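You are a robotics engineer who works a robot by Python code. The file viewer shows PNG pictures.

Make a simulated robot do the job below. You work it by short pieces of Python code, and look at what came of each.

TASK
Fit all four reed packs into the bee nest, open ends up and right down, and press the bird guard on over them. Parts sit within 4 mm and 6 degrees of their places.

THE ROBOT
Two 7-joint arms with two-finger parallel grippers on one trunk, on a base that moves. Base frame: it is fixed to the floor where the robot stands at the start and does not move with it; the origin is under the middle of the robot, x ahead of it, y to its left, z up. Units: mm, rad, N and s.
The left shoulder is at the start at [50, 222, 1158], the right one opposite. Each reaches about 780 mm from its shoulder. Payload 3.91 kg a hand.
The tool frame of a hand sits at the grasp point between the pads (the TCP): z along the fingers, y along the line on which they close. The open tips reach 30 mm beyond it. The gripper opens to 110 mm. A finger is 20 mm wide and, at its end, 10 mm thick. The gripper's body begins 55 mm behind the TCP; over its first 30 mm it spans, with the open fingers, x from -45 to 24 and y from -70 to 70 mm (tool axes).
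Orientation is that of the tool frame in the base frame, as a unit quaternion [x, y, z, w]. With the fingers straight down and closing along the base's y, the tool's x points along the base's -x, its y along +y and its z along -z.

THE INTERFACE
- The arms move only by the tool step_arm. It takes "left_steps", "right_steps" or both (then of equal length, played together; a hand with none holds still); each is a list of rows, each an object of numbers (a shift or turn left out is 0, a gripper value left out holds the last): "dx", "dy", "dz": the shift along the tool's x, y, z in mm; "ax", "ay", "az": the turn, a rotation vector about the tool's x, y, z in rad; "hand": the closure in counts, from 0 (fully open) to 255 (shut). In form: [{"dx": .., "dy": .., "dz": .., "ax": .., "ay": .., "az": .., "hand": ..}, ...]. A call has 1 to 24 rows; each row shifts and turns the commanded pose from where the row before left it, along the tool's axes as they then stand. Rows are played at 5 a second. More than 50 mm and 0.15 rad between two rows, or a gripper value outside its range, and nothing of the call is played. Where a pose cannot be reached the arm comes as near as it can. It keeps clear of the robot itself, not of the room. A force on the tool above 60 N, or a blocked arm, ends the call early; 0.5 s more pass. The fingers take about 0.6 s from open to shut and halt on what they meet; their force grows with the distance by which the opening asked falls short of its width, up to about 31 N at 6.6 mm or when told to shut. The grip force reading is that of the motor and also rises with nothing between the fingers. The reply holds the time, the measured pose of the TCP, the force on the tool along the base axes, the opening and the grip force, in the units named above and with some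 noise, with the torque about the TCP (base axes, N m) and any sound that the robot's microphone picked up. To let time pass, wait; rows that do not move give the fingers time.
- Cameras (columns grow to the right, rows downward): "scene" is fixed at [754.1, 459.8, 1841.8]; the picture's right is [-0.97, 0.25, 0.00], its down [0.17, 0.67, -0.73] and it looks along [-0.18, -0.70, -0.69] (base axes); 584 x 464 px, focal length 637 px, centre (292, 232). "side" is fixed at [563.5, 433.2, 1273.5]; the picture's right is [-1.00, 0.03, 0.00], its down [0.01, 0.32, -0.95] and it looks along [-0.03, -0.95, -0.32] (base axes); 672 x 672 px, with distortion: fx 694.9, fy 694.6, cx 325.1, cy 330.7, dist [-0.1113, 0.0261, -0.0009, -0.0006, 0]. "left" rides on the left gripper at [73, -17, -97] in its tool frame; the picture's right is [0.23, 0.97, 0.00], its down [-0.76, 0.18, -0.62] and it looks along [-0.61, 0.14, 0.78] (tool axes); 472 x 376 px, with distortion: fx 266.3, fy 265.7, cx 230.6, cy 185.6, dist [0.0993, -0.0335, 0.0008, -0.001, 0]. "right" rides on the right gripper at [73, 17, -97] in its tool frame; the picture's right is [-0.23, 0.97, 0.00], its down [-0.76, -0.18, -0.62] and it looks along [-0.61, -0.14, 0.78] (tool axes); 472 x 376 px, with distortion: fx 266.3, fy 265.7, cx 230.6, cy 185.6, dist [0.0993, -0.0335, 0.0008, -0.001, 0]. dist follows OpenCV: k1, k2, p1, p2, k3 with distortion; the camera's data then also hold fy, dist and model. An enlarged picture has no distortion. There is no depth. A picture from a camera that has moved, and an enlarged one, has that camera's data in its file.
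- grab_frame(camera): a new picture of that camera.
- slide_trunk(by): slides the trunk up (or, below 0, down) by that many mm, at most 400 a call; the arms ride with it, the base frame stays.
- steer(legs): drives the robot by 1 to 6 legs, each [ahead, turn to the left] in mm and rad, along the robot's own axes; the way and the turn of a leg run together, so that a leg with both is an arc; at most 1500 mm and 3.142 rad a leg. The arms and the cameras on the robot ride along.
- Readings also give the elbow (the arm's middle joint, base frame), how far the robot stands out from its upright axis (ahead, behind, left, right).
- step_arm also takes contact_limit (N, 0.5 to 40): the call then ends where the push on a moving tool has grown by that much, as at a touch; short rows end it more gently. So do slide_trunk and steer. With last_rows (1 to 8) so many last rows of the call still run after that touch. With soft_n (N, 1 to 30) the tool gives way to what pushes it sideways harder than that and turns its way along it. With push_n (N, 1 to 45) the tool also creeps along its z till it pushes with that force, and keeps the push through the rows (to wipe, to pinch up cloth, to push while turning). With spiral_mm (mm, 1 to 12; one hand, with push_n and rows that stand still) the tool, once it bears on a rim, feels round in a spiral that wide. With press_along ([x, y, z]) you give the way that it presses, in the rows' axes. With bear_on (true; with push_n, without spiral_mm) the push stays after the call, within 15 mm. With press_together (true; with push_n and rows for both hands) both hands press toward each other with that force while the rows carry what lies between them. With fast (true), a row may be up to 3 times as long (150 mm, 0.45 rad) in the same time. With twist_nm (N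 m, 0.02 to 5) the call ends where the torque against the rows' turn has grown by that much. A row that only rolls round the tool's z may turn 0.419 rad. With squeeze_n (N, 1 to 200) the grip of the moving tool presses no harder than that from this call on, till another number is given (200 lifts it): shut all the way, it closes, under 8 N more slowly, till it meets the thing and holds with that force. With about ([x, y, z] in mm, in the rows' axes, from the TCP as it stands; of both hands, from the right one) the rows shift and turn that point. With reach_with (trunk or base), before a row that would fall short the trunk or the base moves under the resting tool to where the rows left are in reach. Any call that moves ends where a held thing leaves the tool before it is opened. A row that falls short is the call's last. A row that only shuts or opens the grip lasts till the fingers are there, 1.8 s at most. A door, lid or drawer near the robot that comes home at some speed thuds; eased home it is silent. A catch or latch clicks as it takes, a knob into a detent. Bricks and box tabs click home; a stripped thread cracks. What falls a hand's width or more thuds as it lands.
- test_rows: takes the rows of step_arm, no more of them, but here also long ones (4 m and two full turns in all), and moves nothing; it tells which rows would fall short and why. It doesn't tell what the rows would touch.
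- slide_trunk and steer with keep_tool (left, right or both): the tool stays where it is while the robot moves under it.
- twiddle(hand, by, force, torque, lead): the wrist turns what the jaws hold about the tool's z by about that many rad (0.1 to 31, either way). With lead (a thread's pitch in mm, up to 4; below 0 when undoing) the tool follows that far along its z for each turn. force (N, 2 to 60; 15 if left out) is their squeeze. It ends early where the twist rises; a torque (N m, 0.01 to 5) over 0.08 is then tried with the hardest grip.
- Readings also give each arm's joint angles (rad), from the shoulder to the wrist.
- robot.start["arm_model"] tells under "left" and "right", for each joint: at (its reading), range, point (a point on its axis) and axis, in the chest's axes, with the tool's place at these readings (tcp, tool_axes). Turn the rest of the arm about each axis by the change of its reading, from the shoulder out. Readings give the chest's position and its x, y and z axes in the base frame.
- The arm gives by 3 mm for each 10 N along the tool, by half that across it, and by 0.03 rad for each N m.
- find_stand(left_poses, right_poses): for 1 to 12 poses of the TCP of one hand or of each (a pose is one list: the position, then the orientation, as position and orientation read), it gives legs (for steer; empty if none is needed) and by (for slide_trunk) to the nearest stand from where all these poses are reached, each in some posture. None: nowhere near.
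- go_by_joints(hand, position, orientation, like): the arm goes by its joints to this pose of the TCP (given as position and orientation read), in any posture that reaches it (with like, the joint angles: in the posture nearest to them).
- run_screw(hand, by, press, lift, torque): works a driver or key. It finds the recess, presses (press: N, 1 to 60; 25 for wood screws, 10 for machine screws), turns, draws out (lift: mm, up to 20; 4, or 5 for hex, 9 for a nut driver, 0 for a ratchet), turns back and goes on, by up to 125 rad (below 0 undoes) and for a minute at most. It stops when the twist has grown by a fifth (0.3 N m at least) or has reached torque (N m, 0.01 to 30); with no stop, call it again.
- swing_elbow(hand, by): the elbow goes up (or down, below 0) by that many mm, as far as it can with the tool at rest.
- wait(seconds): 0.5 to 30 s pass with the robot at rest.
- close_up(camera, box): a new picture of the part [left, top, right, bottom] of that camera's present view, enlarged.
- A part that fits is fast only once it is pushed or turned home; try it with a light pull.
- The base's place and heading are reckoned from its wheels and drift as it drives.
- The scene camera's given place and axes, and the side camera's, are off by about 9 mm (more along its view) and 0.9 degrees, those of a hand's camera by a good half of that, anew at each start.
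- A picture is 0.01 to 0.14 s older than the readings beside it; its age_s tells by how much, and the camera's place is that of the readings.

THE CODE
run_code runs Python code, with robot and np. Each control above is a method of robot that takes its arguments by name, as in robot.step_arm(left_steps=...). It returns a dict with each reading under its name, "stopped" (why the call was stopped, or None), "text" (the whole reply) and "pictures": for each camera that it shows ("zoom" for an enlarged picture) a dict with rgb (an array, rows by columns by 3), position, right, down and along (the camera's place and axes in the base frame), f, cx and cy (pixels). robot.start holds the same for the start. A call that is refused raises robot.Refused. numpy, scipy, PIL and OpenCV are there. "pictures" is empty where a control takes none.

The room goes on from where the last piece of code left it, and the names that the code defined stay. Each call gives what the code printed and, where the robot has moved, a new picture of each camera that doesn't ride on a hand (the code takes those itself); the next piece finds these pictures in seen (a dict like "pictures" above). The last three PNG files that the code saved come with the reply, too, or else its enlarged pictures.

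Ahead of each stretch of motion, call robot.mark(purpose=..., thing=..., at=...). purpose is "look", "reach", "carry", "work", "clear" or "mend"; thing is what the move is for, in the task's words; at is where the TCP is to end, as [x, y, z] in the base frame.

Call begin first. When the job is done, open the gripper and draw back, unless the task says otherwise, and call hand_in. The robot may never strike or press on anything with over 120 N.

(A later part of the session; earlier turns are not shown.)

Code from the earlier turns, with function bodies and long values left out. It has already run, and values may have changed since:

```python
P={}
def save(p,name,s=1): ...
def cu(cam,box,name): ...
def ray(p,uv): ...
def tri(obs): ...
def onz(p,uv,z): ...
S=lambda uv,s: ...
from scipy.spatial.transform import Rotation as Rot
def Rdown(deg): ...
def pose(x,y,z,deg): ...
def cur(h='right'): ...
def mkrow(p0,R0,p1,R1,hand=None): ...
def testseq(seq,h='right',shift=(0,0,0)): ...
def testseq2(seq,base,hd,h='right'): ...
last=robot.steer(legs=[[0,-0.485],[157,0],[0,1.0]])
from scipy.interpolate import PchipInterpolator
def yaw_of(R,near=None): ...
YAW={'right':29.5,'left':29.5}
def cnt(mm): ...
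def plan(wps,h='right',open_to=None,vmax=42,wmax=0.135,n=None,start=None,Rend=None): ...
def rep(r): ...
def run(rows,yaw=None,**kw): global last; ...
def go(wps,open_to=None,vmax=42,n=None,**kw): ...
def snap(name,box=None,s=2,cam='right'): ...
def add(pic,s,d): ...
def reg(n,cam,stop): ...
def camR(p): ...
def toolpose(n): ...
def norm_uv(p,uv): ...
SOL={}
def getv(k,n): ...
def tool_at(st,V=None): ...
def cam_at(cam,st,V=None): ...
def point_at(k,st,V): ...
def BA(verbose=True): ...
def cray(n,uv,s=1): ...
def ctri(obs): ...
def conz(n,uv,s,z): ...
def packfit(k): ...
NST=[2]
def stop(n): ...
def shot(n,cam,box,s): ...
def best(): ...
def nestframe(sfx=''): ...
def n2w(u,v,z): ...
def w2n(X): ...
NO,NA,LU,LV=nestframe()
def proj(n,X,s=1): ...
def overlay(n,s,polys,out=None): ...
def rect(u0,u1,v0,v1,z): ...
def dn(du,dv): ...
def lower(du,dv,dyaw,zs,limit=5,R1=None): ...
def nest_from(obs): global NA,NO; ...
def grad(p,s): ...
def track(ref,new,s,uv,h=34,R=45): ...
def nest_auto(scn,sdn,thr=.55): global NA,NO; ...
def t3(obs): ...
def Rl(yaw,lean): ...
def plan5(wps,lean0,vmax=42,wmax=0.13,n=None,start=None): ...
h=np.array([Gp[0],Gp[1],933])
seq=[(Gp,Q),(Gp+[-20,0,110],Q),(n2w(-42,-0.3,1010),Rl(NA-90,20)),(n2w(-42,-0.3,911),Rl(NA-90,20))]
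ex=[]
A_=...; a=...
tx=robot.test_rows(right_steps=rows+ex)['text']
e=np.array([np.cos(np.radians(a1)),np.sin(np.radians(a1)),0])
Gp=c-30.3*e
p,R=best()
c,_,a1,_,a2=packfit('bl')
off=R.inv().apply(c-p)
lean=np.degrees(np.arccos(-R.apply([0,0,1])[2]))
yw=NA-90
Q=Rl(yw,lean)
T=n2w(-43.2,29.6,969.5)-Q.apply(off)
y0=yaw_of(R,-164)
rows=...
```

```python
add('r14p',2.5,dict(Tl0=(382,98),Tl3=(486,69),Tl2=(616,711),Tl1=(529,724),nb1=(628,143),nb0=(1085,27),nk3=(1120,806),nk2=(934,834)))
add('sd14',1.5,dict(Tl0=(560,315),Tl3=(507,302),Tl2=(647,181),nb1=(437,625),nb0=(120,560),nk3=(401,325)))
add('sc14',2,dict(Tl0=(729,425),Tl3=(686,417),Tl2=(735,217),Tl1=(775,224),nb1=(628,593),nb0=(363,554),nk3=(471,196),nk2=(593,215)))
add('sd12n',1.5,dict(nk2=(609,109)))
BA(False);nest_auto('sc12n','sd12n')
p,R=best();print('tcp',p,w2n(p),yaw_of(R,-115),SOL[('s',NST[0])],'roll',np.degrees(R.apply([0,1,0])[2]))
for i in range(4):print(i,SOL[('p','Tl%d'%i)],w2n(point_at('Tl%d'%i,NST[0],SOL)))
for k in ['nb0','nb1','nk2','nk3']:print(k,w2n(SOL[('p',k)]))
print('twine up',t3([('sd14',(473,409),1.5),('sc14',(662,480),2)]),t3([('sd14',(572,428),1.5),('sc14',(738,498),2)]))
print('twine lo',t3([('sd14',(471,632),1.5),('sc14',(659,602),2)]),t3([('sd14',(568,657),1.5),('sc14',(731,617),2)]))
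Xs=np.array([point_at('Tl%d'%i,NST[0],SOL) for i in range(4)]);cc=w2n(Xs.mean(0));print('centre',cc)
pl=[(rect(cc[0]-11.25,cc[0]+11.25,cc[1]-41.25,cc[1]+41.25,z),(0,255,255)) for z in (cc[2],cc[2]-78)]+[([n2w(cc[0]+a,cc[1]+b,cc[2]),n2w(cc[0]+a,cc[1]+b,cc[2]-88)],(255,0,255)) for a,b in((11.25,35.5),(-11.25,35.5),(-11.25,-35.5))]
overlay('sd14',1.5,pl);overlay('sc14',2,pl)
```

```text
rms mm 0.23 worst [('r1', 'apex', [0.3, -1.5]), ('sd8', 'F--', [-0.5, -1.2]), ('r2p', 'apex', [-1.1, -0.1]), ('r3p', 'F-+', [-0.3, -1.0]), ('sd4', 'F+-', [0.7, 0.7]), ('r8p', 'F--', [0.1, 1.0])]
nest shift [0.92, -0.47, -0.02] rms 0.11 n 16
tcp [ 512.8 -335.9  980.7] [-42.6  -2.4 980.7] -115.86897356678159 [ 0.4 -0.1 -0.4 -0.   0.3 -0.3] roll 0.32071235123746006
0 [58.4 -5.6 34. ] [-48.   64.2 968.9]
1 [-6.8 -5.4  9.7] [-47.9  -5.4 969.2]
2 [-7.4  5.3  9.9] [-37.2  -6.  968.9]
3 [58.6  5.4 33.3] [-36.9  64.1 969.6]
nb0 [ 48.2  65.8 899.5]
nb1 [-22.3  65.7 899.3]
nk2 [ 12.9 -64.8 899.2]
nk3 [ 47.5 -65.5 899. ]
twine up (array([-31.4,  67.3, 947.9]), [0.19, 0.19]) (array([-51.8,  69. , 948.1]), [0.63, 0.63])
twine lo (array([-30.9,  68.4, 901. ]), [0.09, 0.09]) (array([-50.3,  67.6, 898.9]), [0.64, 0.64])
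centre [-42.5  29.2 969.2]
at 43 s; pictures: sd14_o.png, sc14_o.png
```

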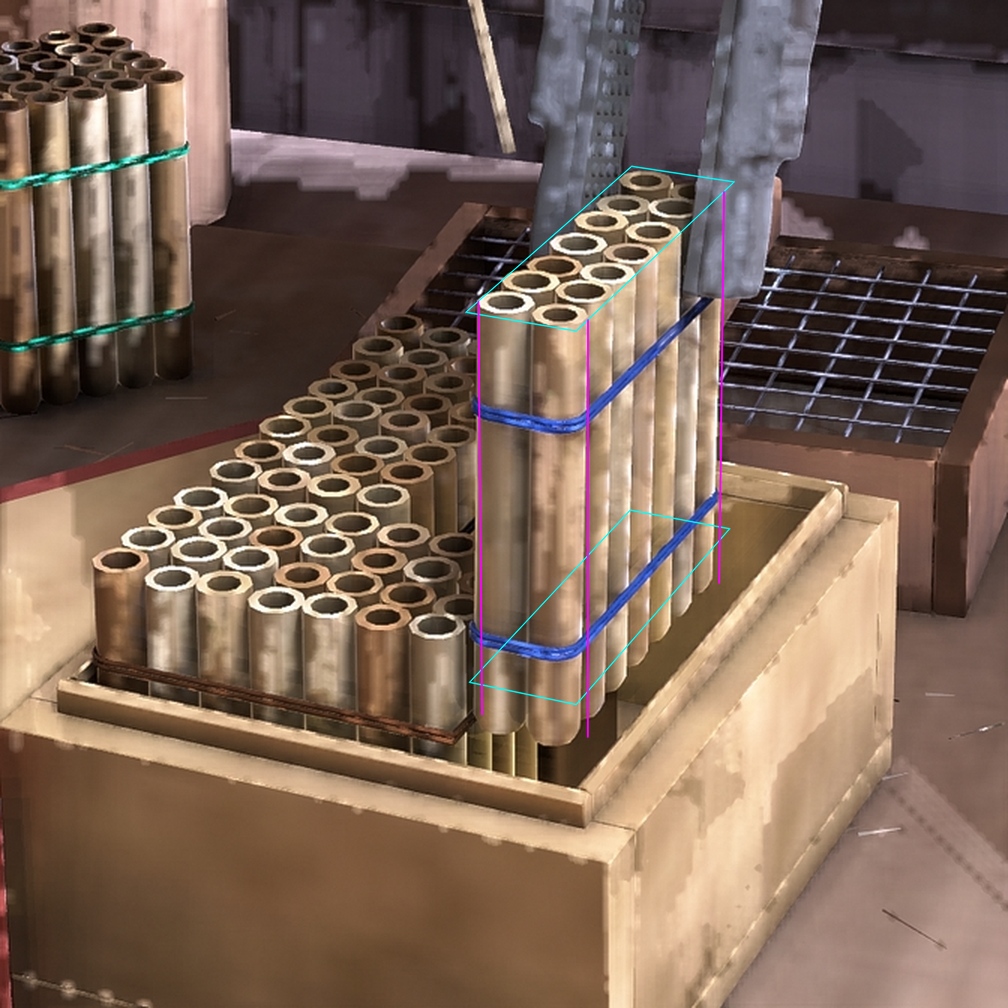

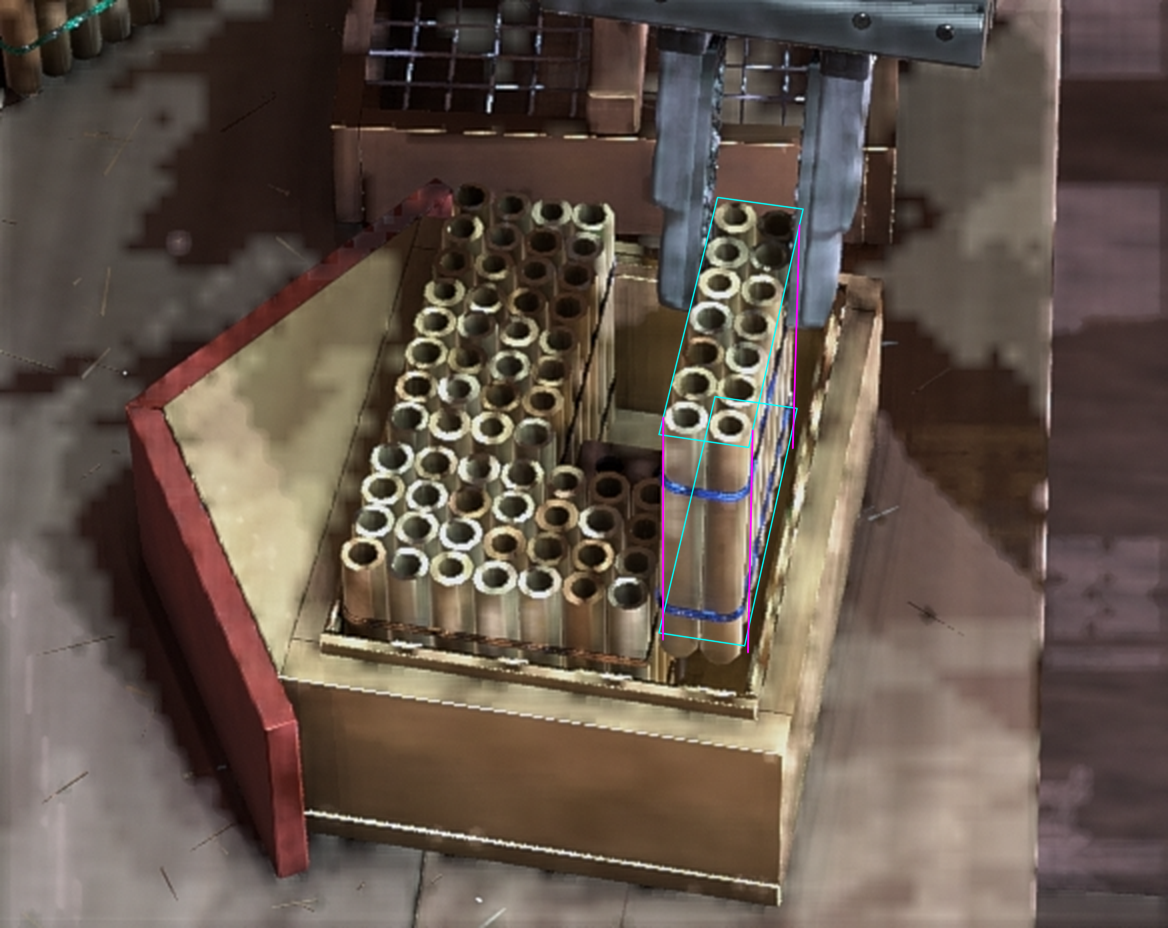

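```python
p,R=best()
lower(0.2,0.9,0,[978.5,970,955,940,925,915,912.5,910,908],R1=R)
stop('r15');shot('sd15n','side',[225,385,400,530],1.5)
```

```text
t 44.2 stopped stopped in row 3 (right hand): the force on the tool changed by as much as was asked; the commanded pose now lies on the row's line, as far along as the tool got pos [ 513.4 -334.9  973.6] yaw -115.80 tilt(deg) 8.89 17.45 F [-0.5, -1.1, 0.1] T [-0.05, 0.02, -0.04] open 22.1 gf 21.5
 q [1.042, 2.389, -1.389, 2.423, -1.223, 0.873, -0.684] elbow [248.6, -519.0, 1262.2] chest [139.8, -73.4, 1157.6] base [140.6, -74.1, 0.518]
 >> ["right joints allow a turn about the tool's z of: [4.363, -2.443]", "stopped in row 3 (right hand): the force on the tool changed by as much as was asked; the commanded pose now lies on the row's line, as far along as the tool got"]
at 44 s; pictures: scene, side, r15.png, sd15n.png
```

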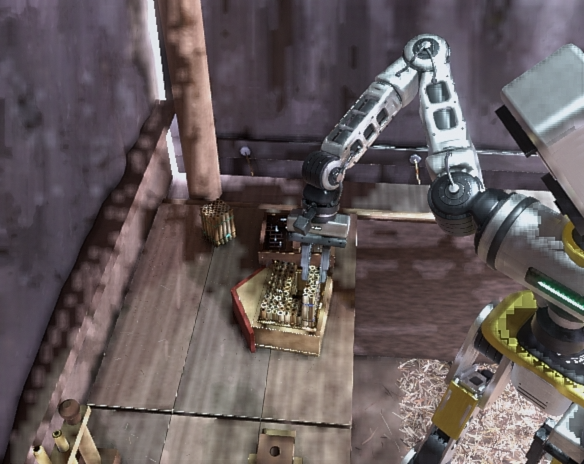

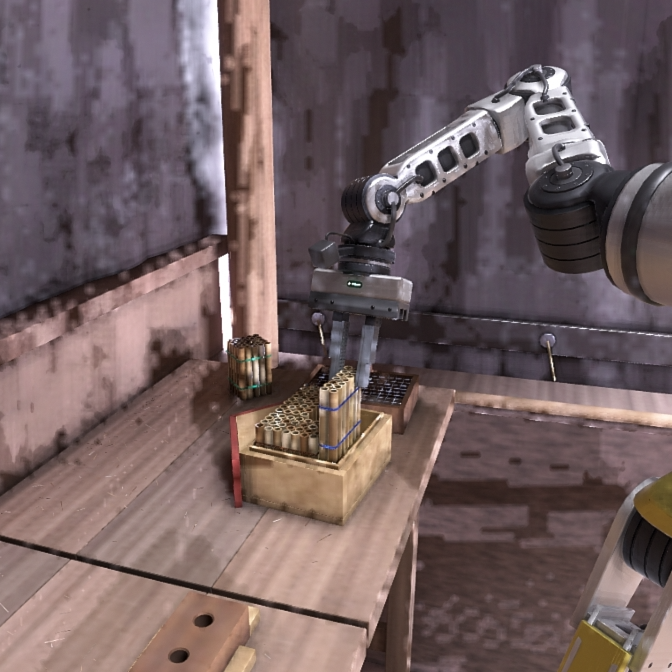

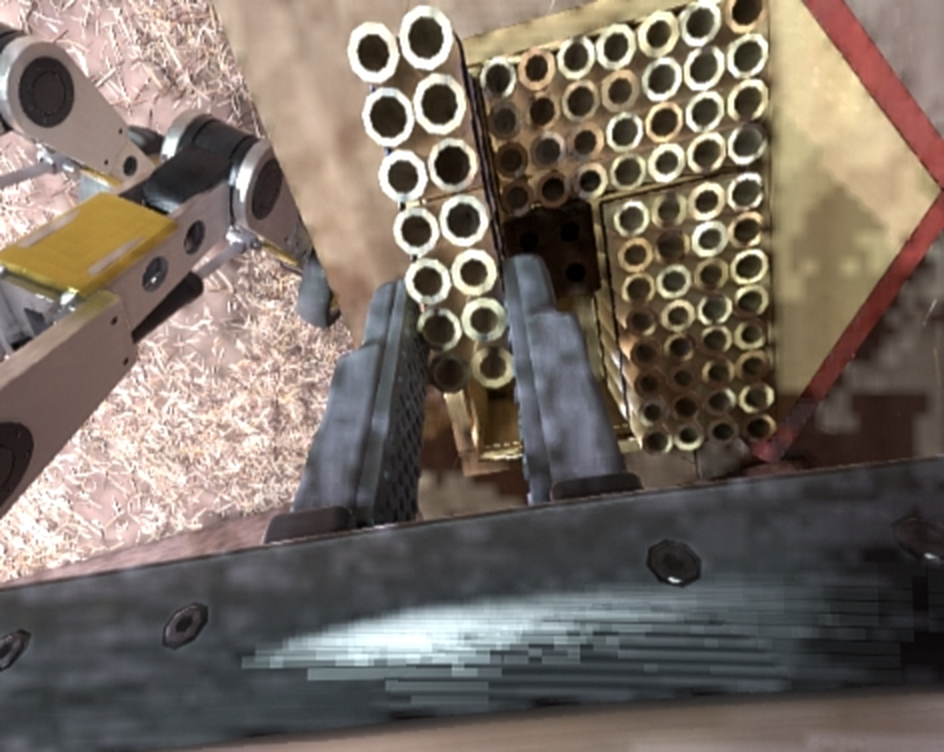

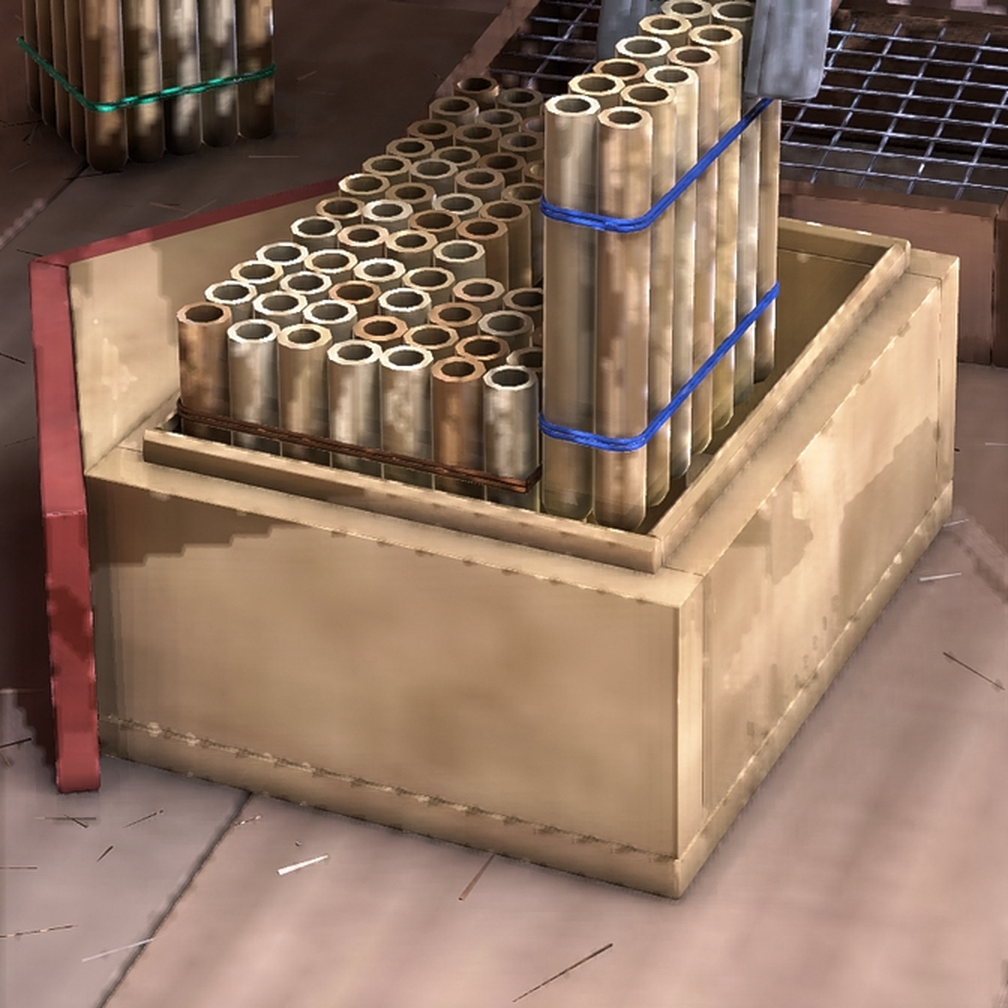

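```python
shot('r15p','right',[100,0,380,240],2.5);shot('sd15','side',[240,330,410,500],1.5);shot('sc15','scene',[240,235,345,360],2);shot('sd15z','side',[305,425,365,475],1.5)
print(last['text'])
```

```text
t: 44.2
left_position: [360.2, 236.4, 1135.1]
left_orientation: [-0.256, 0.967, 0.0, -0.001]
left_contact_force: [0.0, -0.3, 0.8]
left_ft_torque: [-0.03, 0.0, -0.03]
left_opening: 109.8
left_grasp_force: 0.1
left_joint angles: [1.995, 0.805, -1.463, 2.028, -1.114, 1.799, -1.848]
left_elbow: [148.4, 418.2, 1248.4]
right_position: [513.4, -334.9, 973.6]
right_orientation: [0.834, 0.524, 0.149, -0.089]
right_contact_force: [-0.5, -1.1, 0.1]
right_ft_torque: [-0.05, 0.02, -0.04]
right_opening: 22.1
right_grasp_force: 21.5
right_joint angles: [1.042, 2.389, -1.389, 2.423, -1.223, 0.873, -0.684]
right_elbow: [248.6, -519.0, 1262.2]
right joints allow a turn about the tool's z of: [4.363, -2.443]
trunk travel left (down, up): [-400.0, 82.0]
robot x, y, heading: [140.6, -74.1, 0.518]
stands out: [389.0, 293.0, 484.0, 503.0]
chest position: [139.8, -73.4, 1157.6]
chest axes: [[0.869, 0.4948, 0.0], [-0.4948, 0.869, 0.0001], [0.0, -0.0001, 1.0]]
stopped in row 3 (right hand): the force on the tool changed by as much as was asked; the commanded pose now lies on the row's line, as far along as the tool got
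at 44 s; pictures: sd15.png, sc15.png, sd15z.png
```

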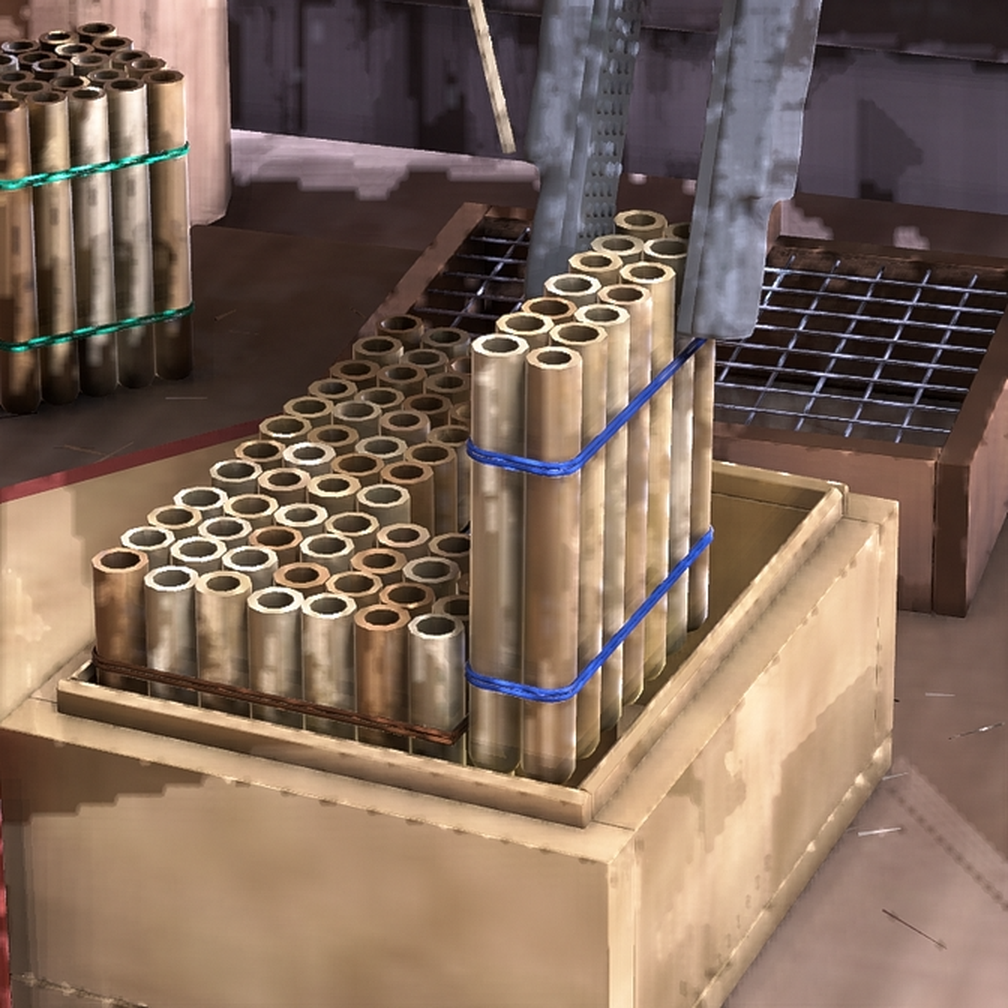

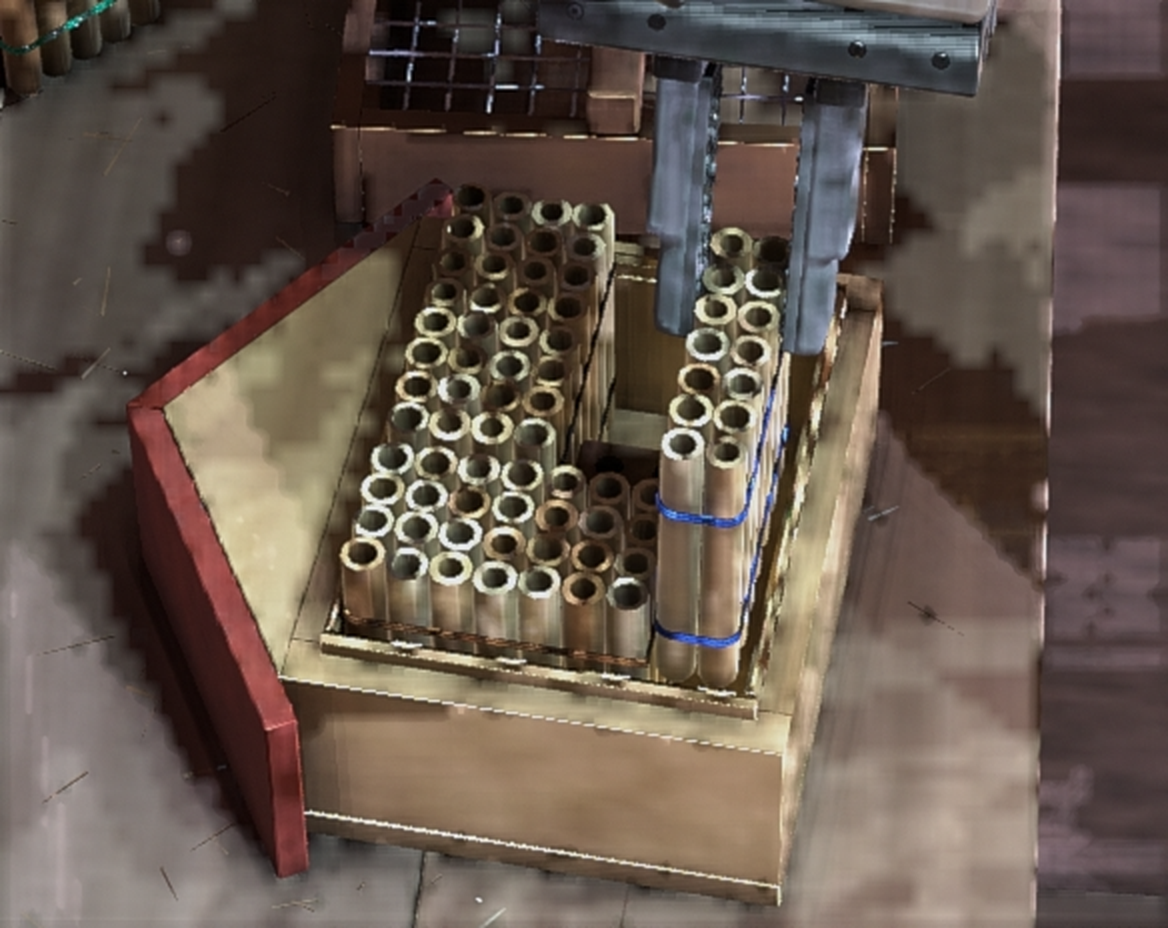

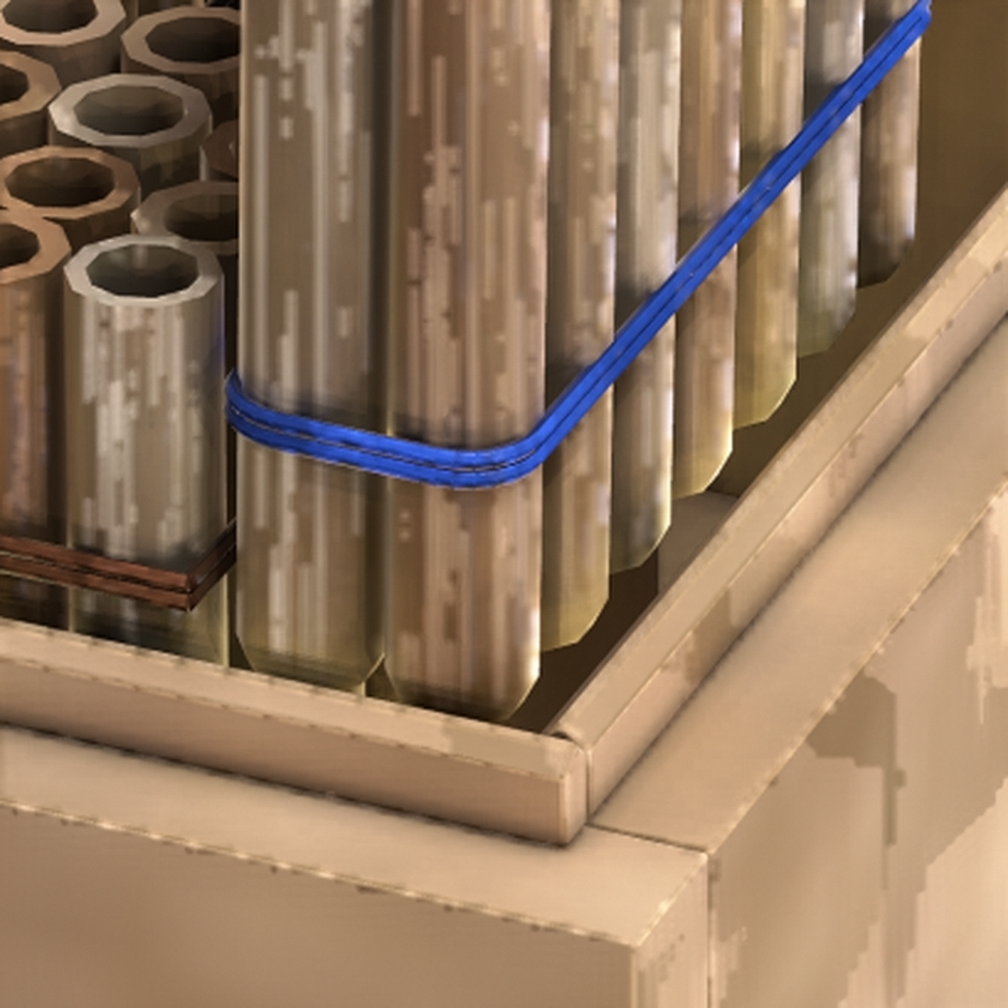

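```python
st=NST[0]
def carry_track(ref,new,s,pts,**k):
    out={}
    for name,uv in pts.items():
        d,q=track(ref,new,s,uv,**k);out[name]=tuple(np.array(uv)+d);print(new,name,d,round(q,2))
    return out
a=carry_track('sd14','sd15',1.5,dict(Tl0=(560,315),Tl3=(507,302),Tl2=(647,181)),h=22,R=50)
b=carry_track('sc14','sc15',2,dict(Tl0=(729,425),Tl3=(686,417),Tl2=(735,217)),h=20,R=32)
c_=carry_track('r14p','r15p',2.5,dict(Tl0=(382,98),Tl3=(486,69),Tl2=(616,711),Tl1=(529,724),nb1=(628,143),nk3=(1120,806),nk2=(934,834)),h=36,R=34)
for k in a:print(k,t3([('sd15',a[k],1.5),('sc15',b[k],2)]))
print('before');
for k,u1,u2 in [('Tl0',(560,315),(729,425)),('Tl3',(507,302),(686,417)),('Tl2',(647,181),(735,217))]:print(k,t3([('sd14',u1,1.5),('sc14',u2,2)]))
for k in ['nb1','nk3','nk2']:print(k,w2n(conz('r15p',c_[k],2.5,SOL[('p',k)][2]))-w2n(SOL[('p',k)]))
print(w2n(best()[0]))
save(P['r15p'],'r15p.png',2.5)
```

```text
sd15 Tl0 [-5.7 42.8] 0.93
sd15 Tl3 [-5.7 42.7] 0.88
sd15 Tl2 [-6.  39.5] 0.88
sc15 Tl0 [-3.4 26.4] 0.81
sc15 Tl3 [-3.6 26.6] 0.8
sc15 Tl2 [-3.8 25.7] 0.53
r15p Tl0 [-0.2  0.1] 0.99
r15p Tl3 [-0.1  0. ] 0.99
r15p Tl2 [0.3 0.1] 0.98
r15p Tl1 [ 0.1 -0. ] 0.96
r15p nb1 [-1.5  1.7] 0.77
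r15p nk3 [15. 26.] 0.74
r15p nk2 [ 8.8 26.5] 0.76
Tl0 (array([-47.3,  65.6, 960.5]), [0.01, 0.01])
Tl3 (array([-36.5,  65.8, 961.4]), [0.04, 0.04])
Tl2 (array([-36.4,  -4.7, 960.6]), [0.05, 0.05])
before
Tl0 (array([-47.8,  63.9, 968.7]), [0.0, 0.0])
Tl3 (array([-37. ,  64.1, 969.6]), [0.0, 0.0])
Tl2 (array([-37. ,  -6.2, 968.8]), [0.05, 0.05])
nb1 [ 0.3 -0.2  0. ]
nk3 [ 0.4 -0.5  0. ]
nk2 [ 0.5 -0.7  0. ]
[-41.9  -1.  973.1]
at 44 s; pictures: r15p.png
```

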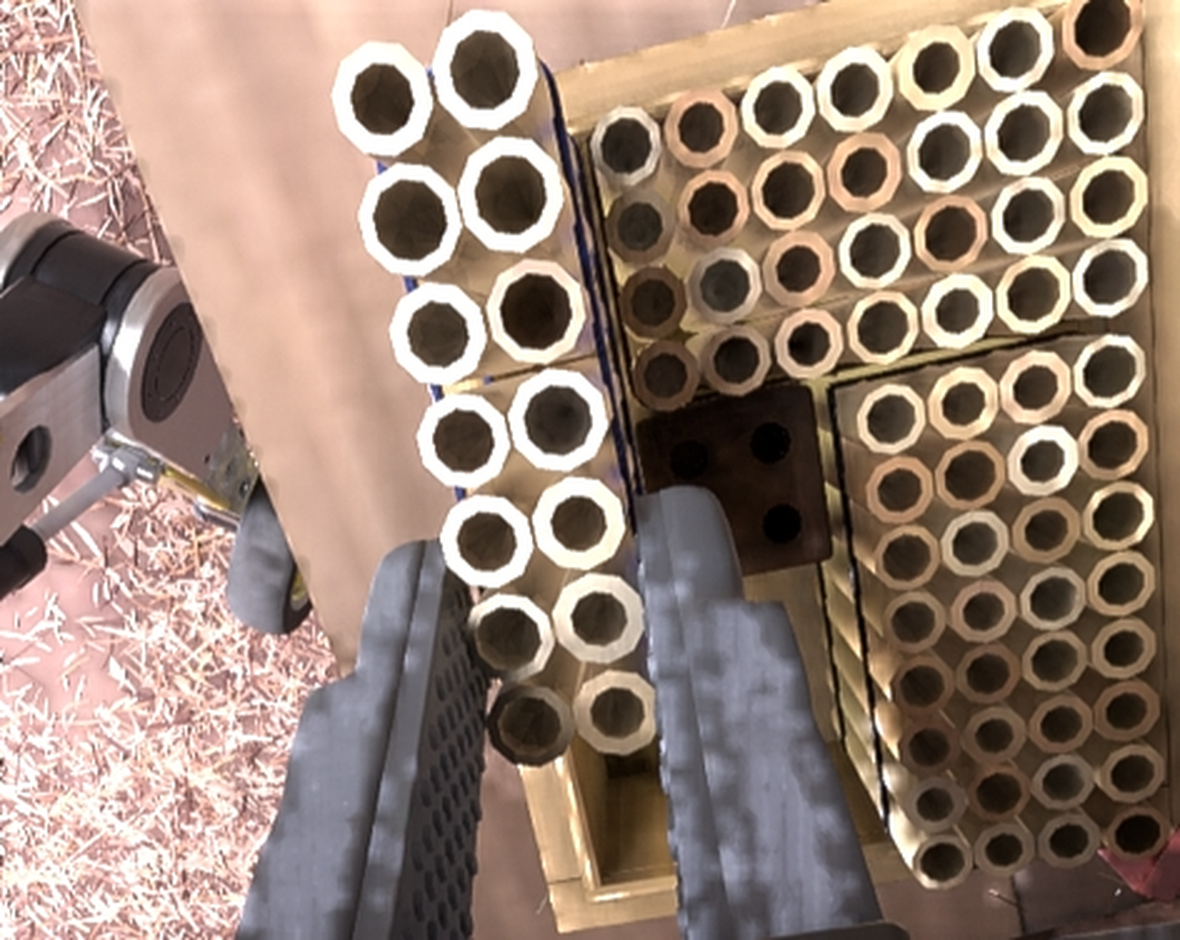

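```python
p,R=best()
lower(-0.7,-1.3,0,[p[2],970,965,955,940,925,915,912.5,910,908],R1=R)
stop('r16');shot('sd16n','side',[225,385,400,530],1.5)
```

```text
t 48.0 stopped stopped in row 10 (right hand): the force on the tool changed by as much as was asked; the commanded pose now lies on the row's line, as far along as the tool got pos [ 512.3 -334.5  910.1] yaw -115.78 tilt(deg) 8.83 17.54 F [0.4, -0.3, 0.9] T [-0.03, 0.0, -0.01] open 22.1 gf 20.3
 q [0.97, 2.265, -1.593, 2.389, -1.435, 0.654, -0.618] elbow [288.8, -523.8, 1257.4] chest [139.7, -73.2, 1157.6] base [140.6, -74.1, 0.518]
 >> ["right joints allow a turn about the tool's z of: [5.934, -2.269]", "stopped in row 10 (right hand): the force on the tool changed by as much as was asked; the commanded pose now lies on the row's line, as far along as the tool got"]
at 48 s; pictures: scene, side, r16.png, sd16n.png
```

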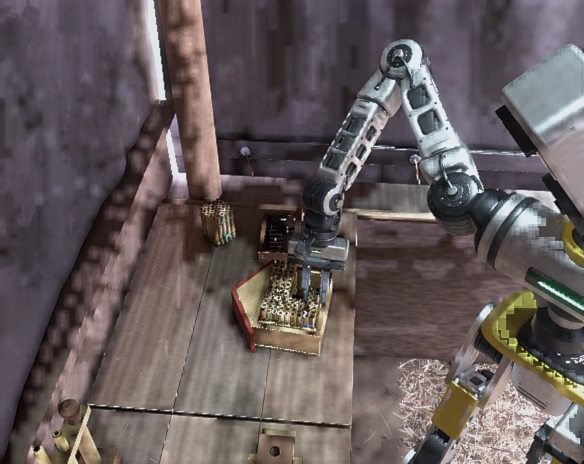

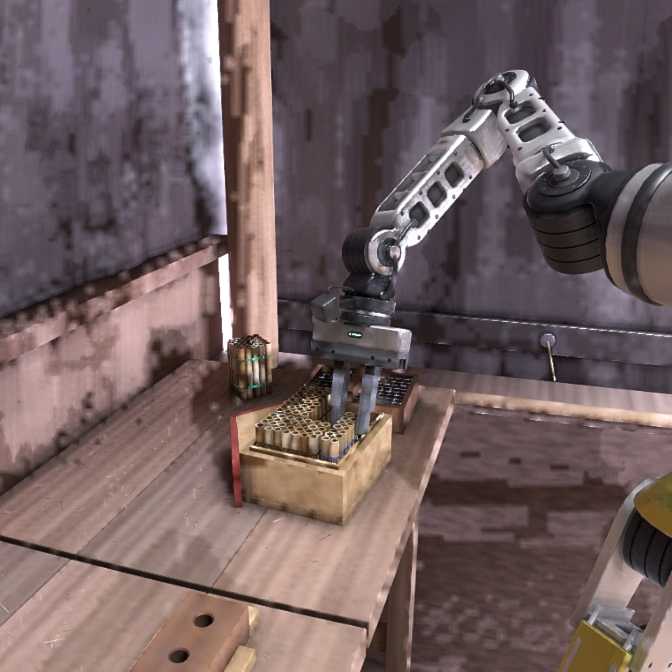

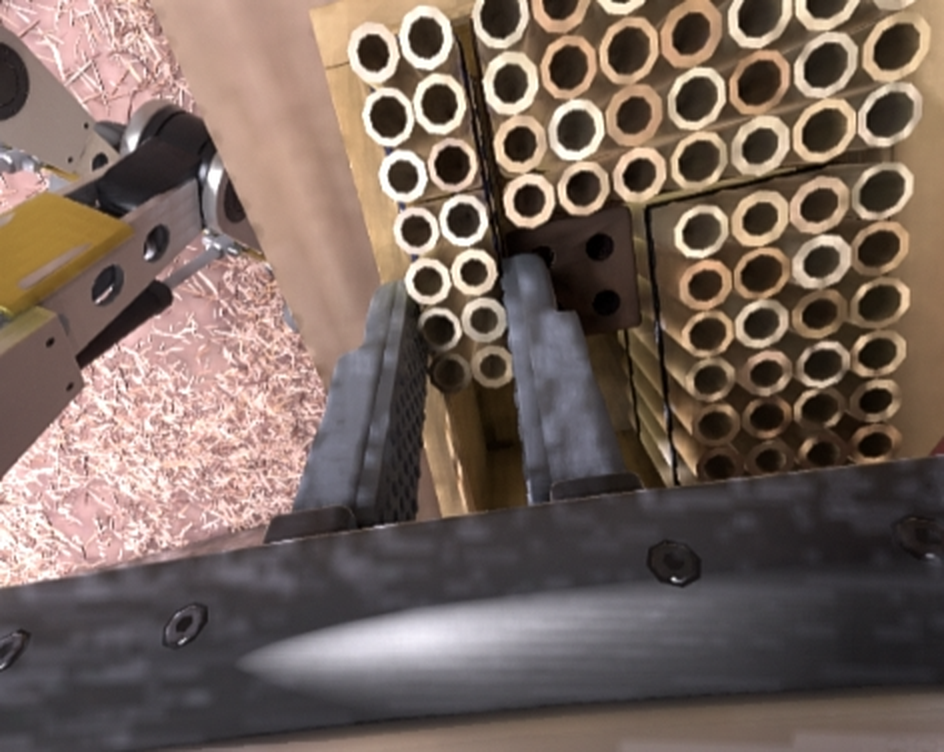

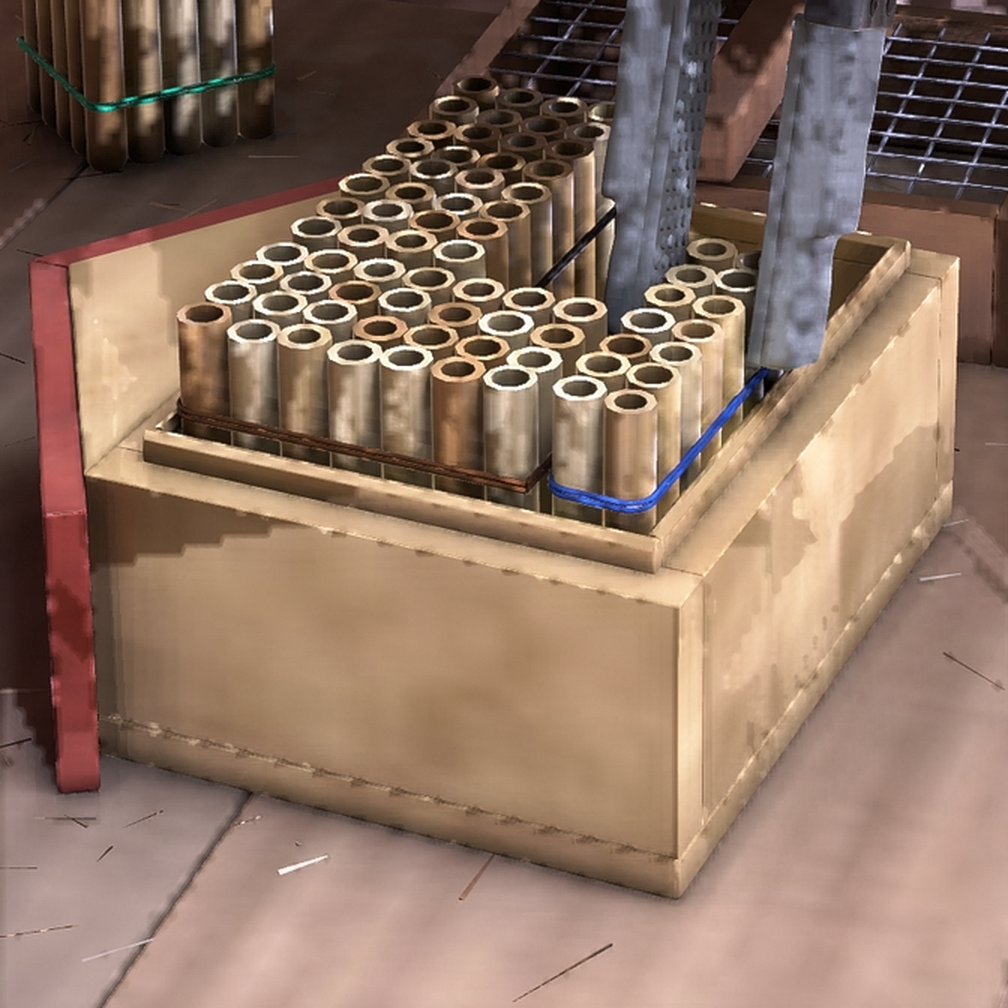

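```python
shot('sc16n','scene',[228,255,342,362],2)
nest_auto('sc16n','sd16n')
for k,uv in dict(l0=(374,53),l3=(426,37),l2=(492,367),l1=(450,373),b2=(528,201),b3=(888,114),k1=(701,230),k0=(883,190)).items():print(k,w2n(conz('r16',uv,2,899.2)))
print(w2n(SOL[('p','nb2')]))
for k,uv in dict(l0=(631,401),l3=(579,387),l2=(711,249)).items():print(k,w2n(conz('sd16n',uv,1.5,899.2)))
```

```text
nest shift [0.92, -0.38, -0.01] rms 0.11 n 14
l0 [-48.7  66.3 899.2]
l3 [-37.8  66.6 899.2]
l2 [-38.2  -3.6 899.2]
l1 [-48.6  -3.2 899.2]
b2 [-23.1  32.5 899.2]
b3 [ 46.2  32.6 899.2]
k1 [ 11.7  18.5 899.2]
k0 [ 45.9  18.6 899.2]
[-22.7  31.6 899.3]
l0 [-48.4  65.4 899.2]
l3 [-36.5  64.1 899.2]
l2 [-37.1  -5.  899.2]
at 48 s; pictures: sc16n.png
```

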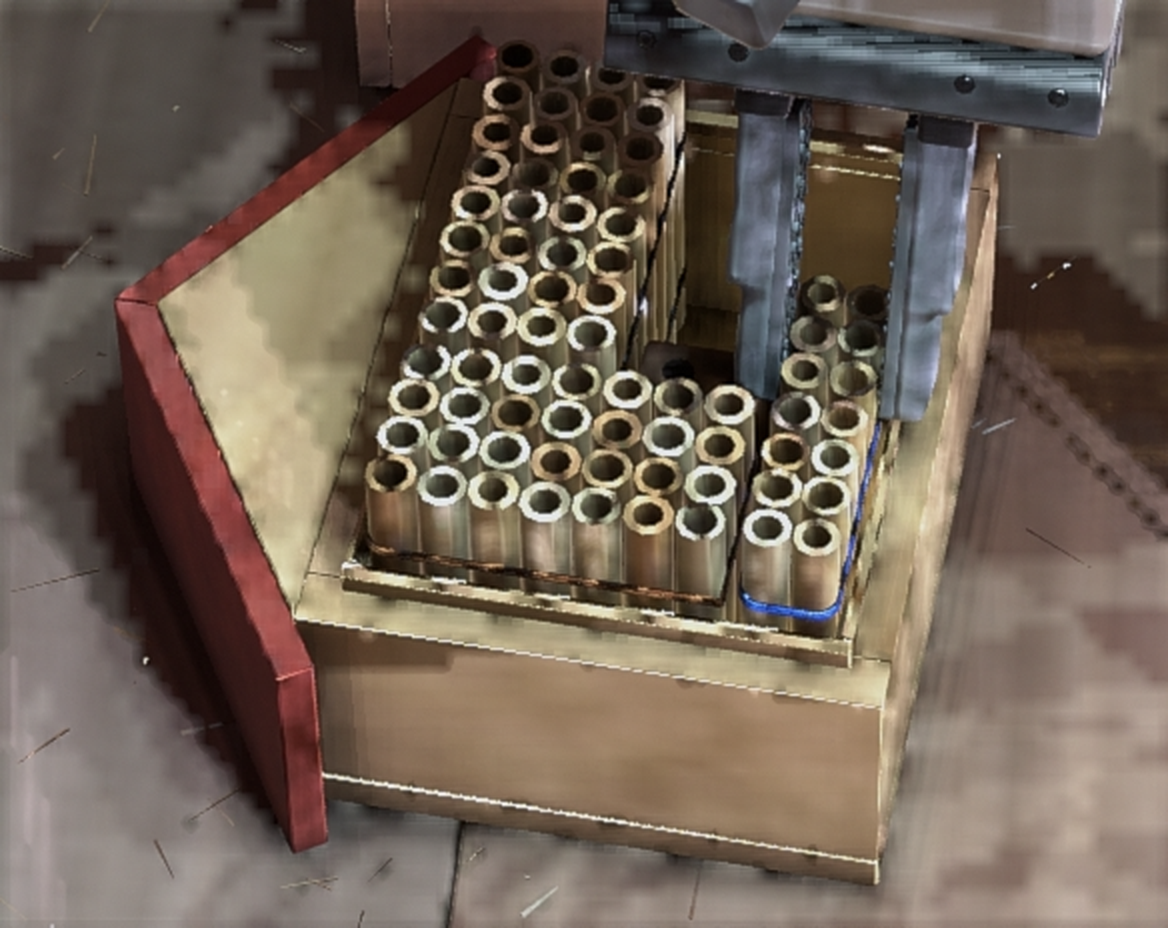

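```python
p,R=best();c,_,a1,_,a2=packfit('green');print(c,a1,a2)
yw=(a1-90+a2-180)/2;Gp=c-10*Rdown(yw).apply([1,0,0]);Gp[2]=c[2]+13
rows=plan5([(p[0]-2,p[1]-5,946,-115.8,19.7),(p[0]+25,p[1]-70,962,-104,14),(Gp[0]-14,Gp[1]+28,950,yw-3,1),(Gp[0],Gp[1],932,yw,0)],19.7)
for i,r_ in enumerate(rows):
    if i>=3:r_['hand']=int(cnt(min(78,32+10*(i-2))))
Q=Rdown(yw);seq=[(Gp,Q),(Gp+[-10,20,110],Q),(n2w(-14,-42,1010),Rdown(NA)),(n2w(-14,-42,911),Rdown(NA))];ex=[];a,A_=np.array([Gp[0],Gp[1],932]),Q
for b,B_ in seq: ex.append(mkrow(a,A_,b,B_));a,A_=b,B_
tx=robot.test_rows(right_steps=rows+ex)['text'];print(len(rows),tx)
if 'every row' in tx:
    robot.mark(purpose='clear',thing='blue-tied reed pack',at=[p[0],p[1],946])
    run([{'hand':int(cnt(32))}])
    robot.mark(purpose='reach',thing='green-tied reed pack',at=list(map(float,Gp)))
    run(rows,yaw=yw)
    stop('r17');shot('sc17n','scene',[228,255,342,362],2);shot('r17p','right',[120,10,380,230],2.5);shot('sd17','side',[195,265,305,410],1.5);shot('sd17n','side',[225,385,400,530],1.5)
```

```text
[ 661.8 -641.5  888.3] 27.11546191369199 117.05778707801552
11 every row is in reach
t 48.5 stopped None pos [ 512.3 -334.5  910. ] yaw -115.80 tilt(deg) 8.89 17.45 F [-0.1, -0.1, 0.1] T [0.01, -0.01, 0.0] open 32.0 gf 0.1
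 q [0.97, 2.265, -1.593, 2.389, -1.435, 0.654, -0.618] elbow [288.8, -523.8, 1257.4] chest [139.7, -73.2, 1157.6] base [140.6, -74.1, 0.518]
 >> ['left_mean force: [0.02, 0.1, 0.17]', 'right_mean force: [-0.12, 0.27, 0.04]', "right joints allow a turn about the tool's z of: [5.934, -2.269]"]
t 51.1 stopped None pos [ 664.4 -651.   930.1] yaw -62.93 tilt(deg) -0.08 0.32 F [0.2, 0.3, 0.4] T [-0.03, -0.01, -0.01] open 78.5 gf 0.1
 q [0.986, 1.738, -1.407, 0.799, -1.203, 1.351, -2.501] elbow [418.1, -510.6, 1176.1] chest [139.8, -73.3, 1157.4] base [140.6, -74.1, 0.518]
 >> ["right joints allow a turn about the tool's z of: [5.411, -0.524]"]
at 51 s; pictures: scene, side, r17p.png, sd17.png, sd17n.png
```

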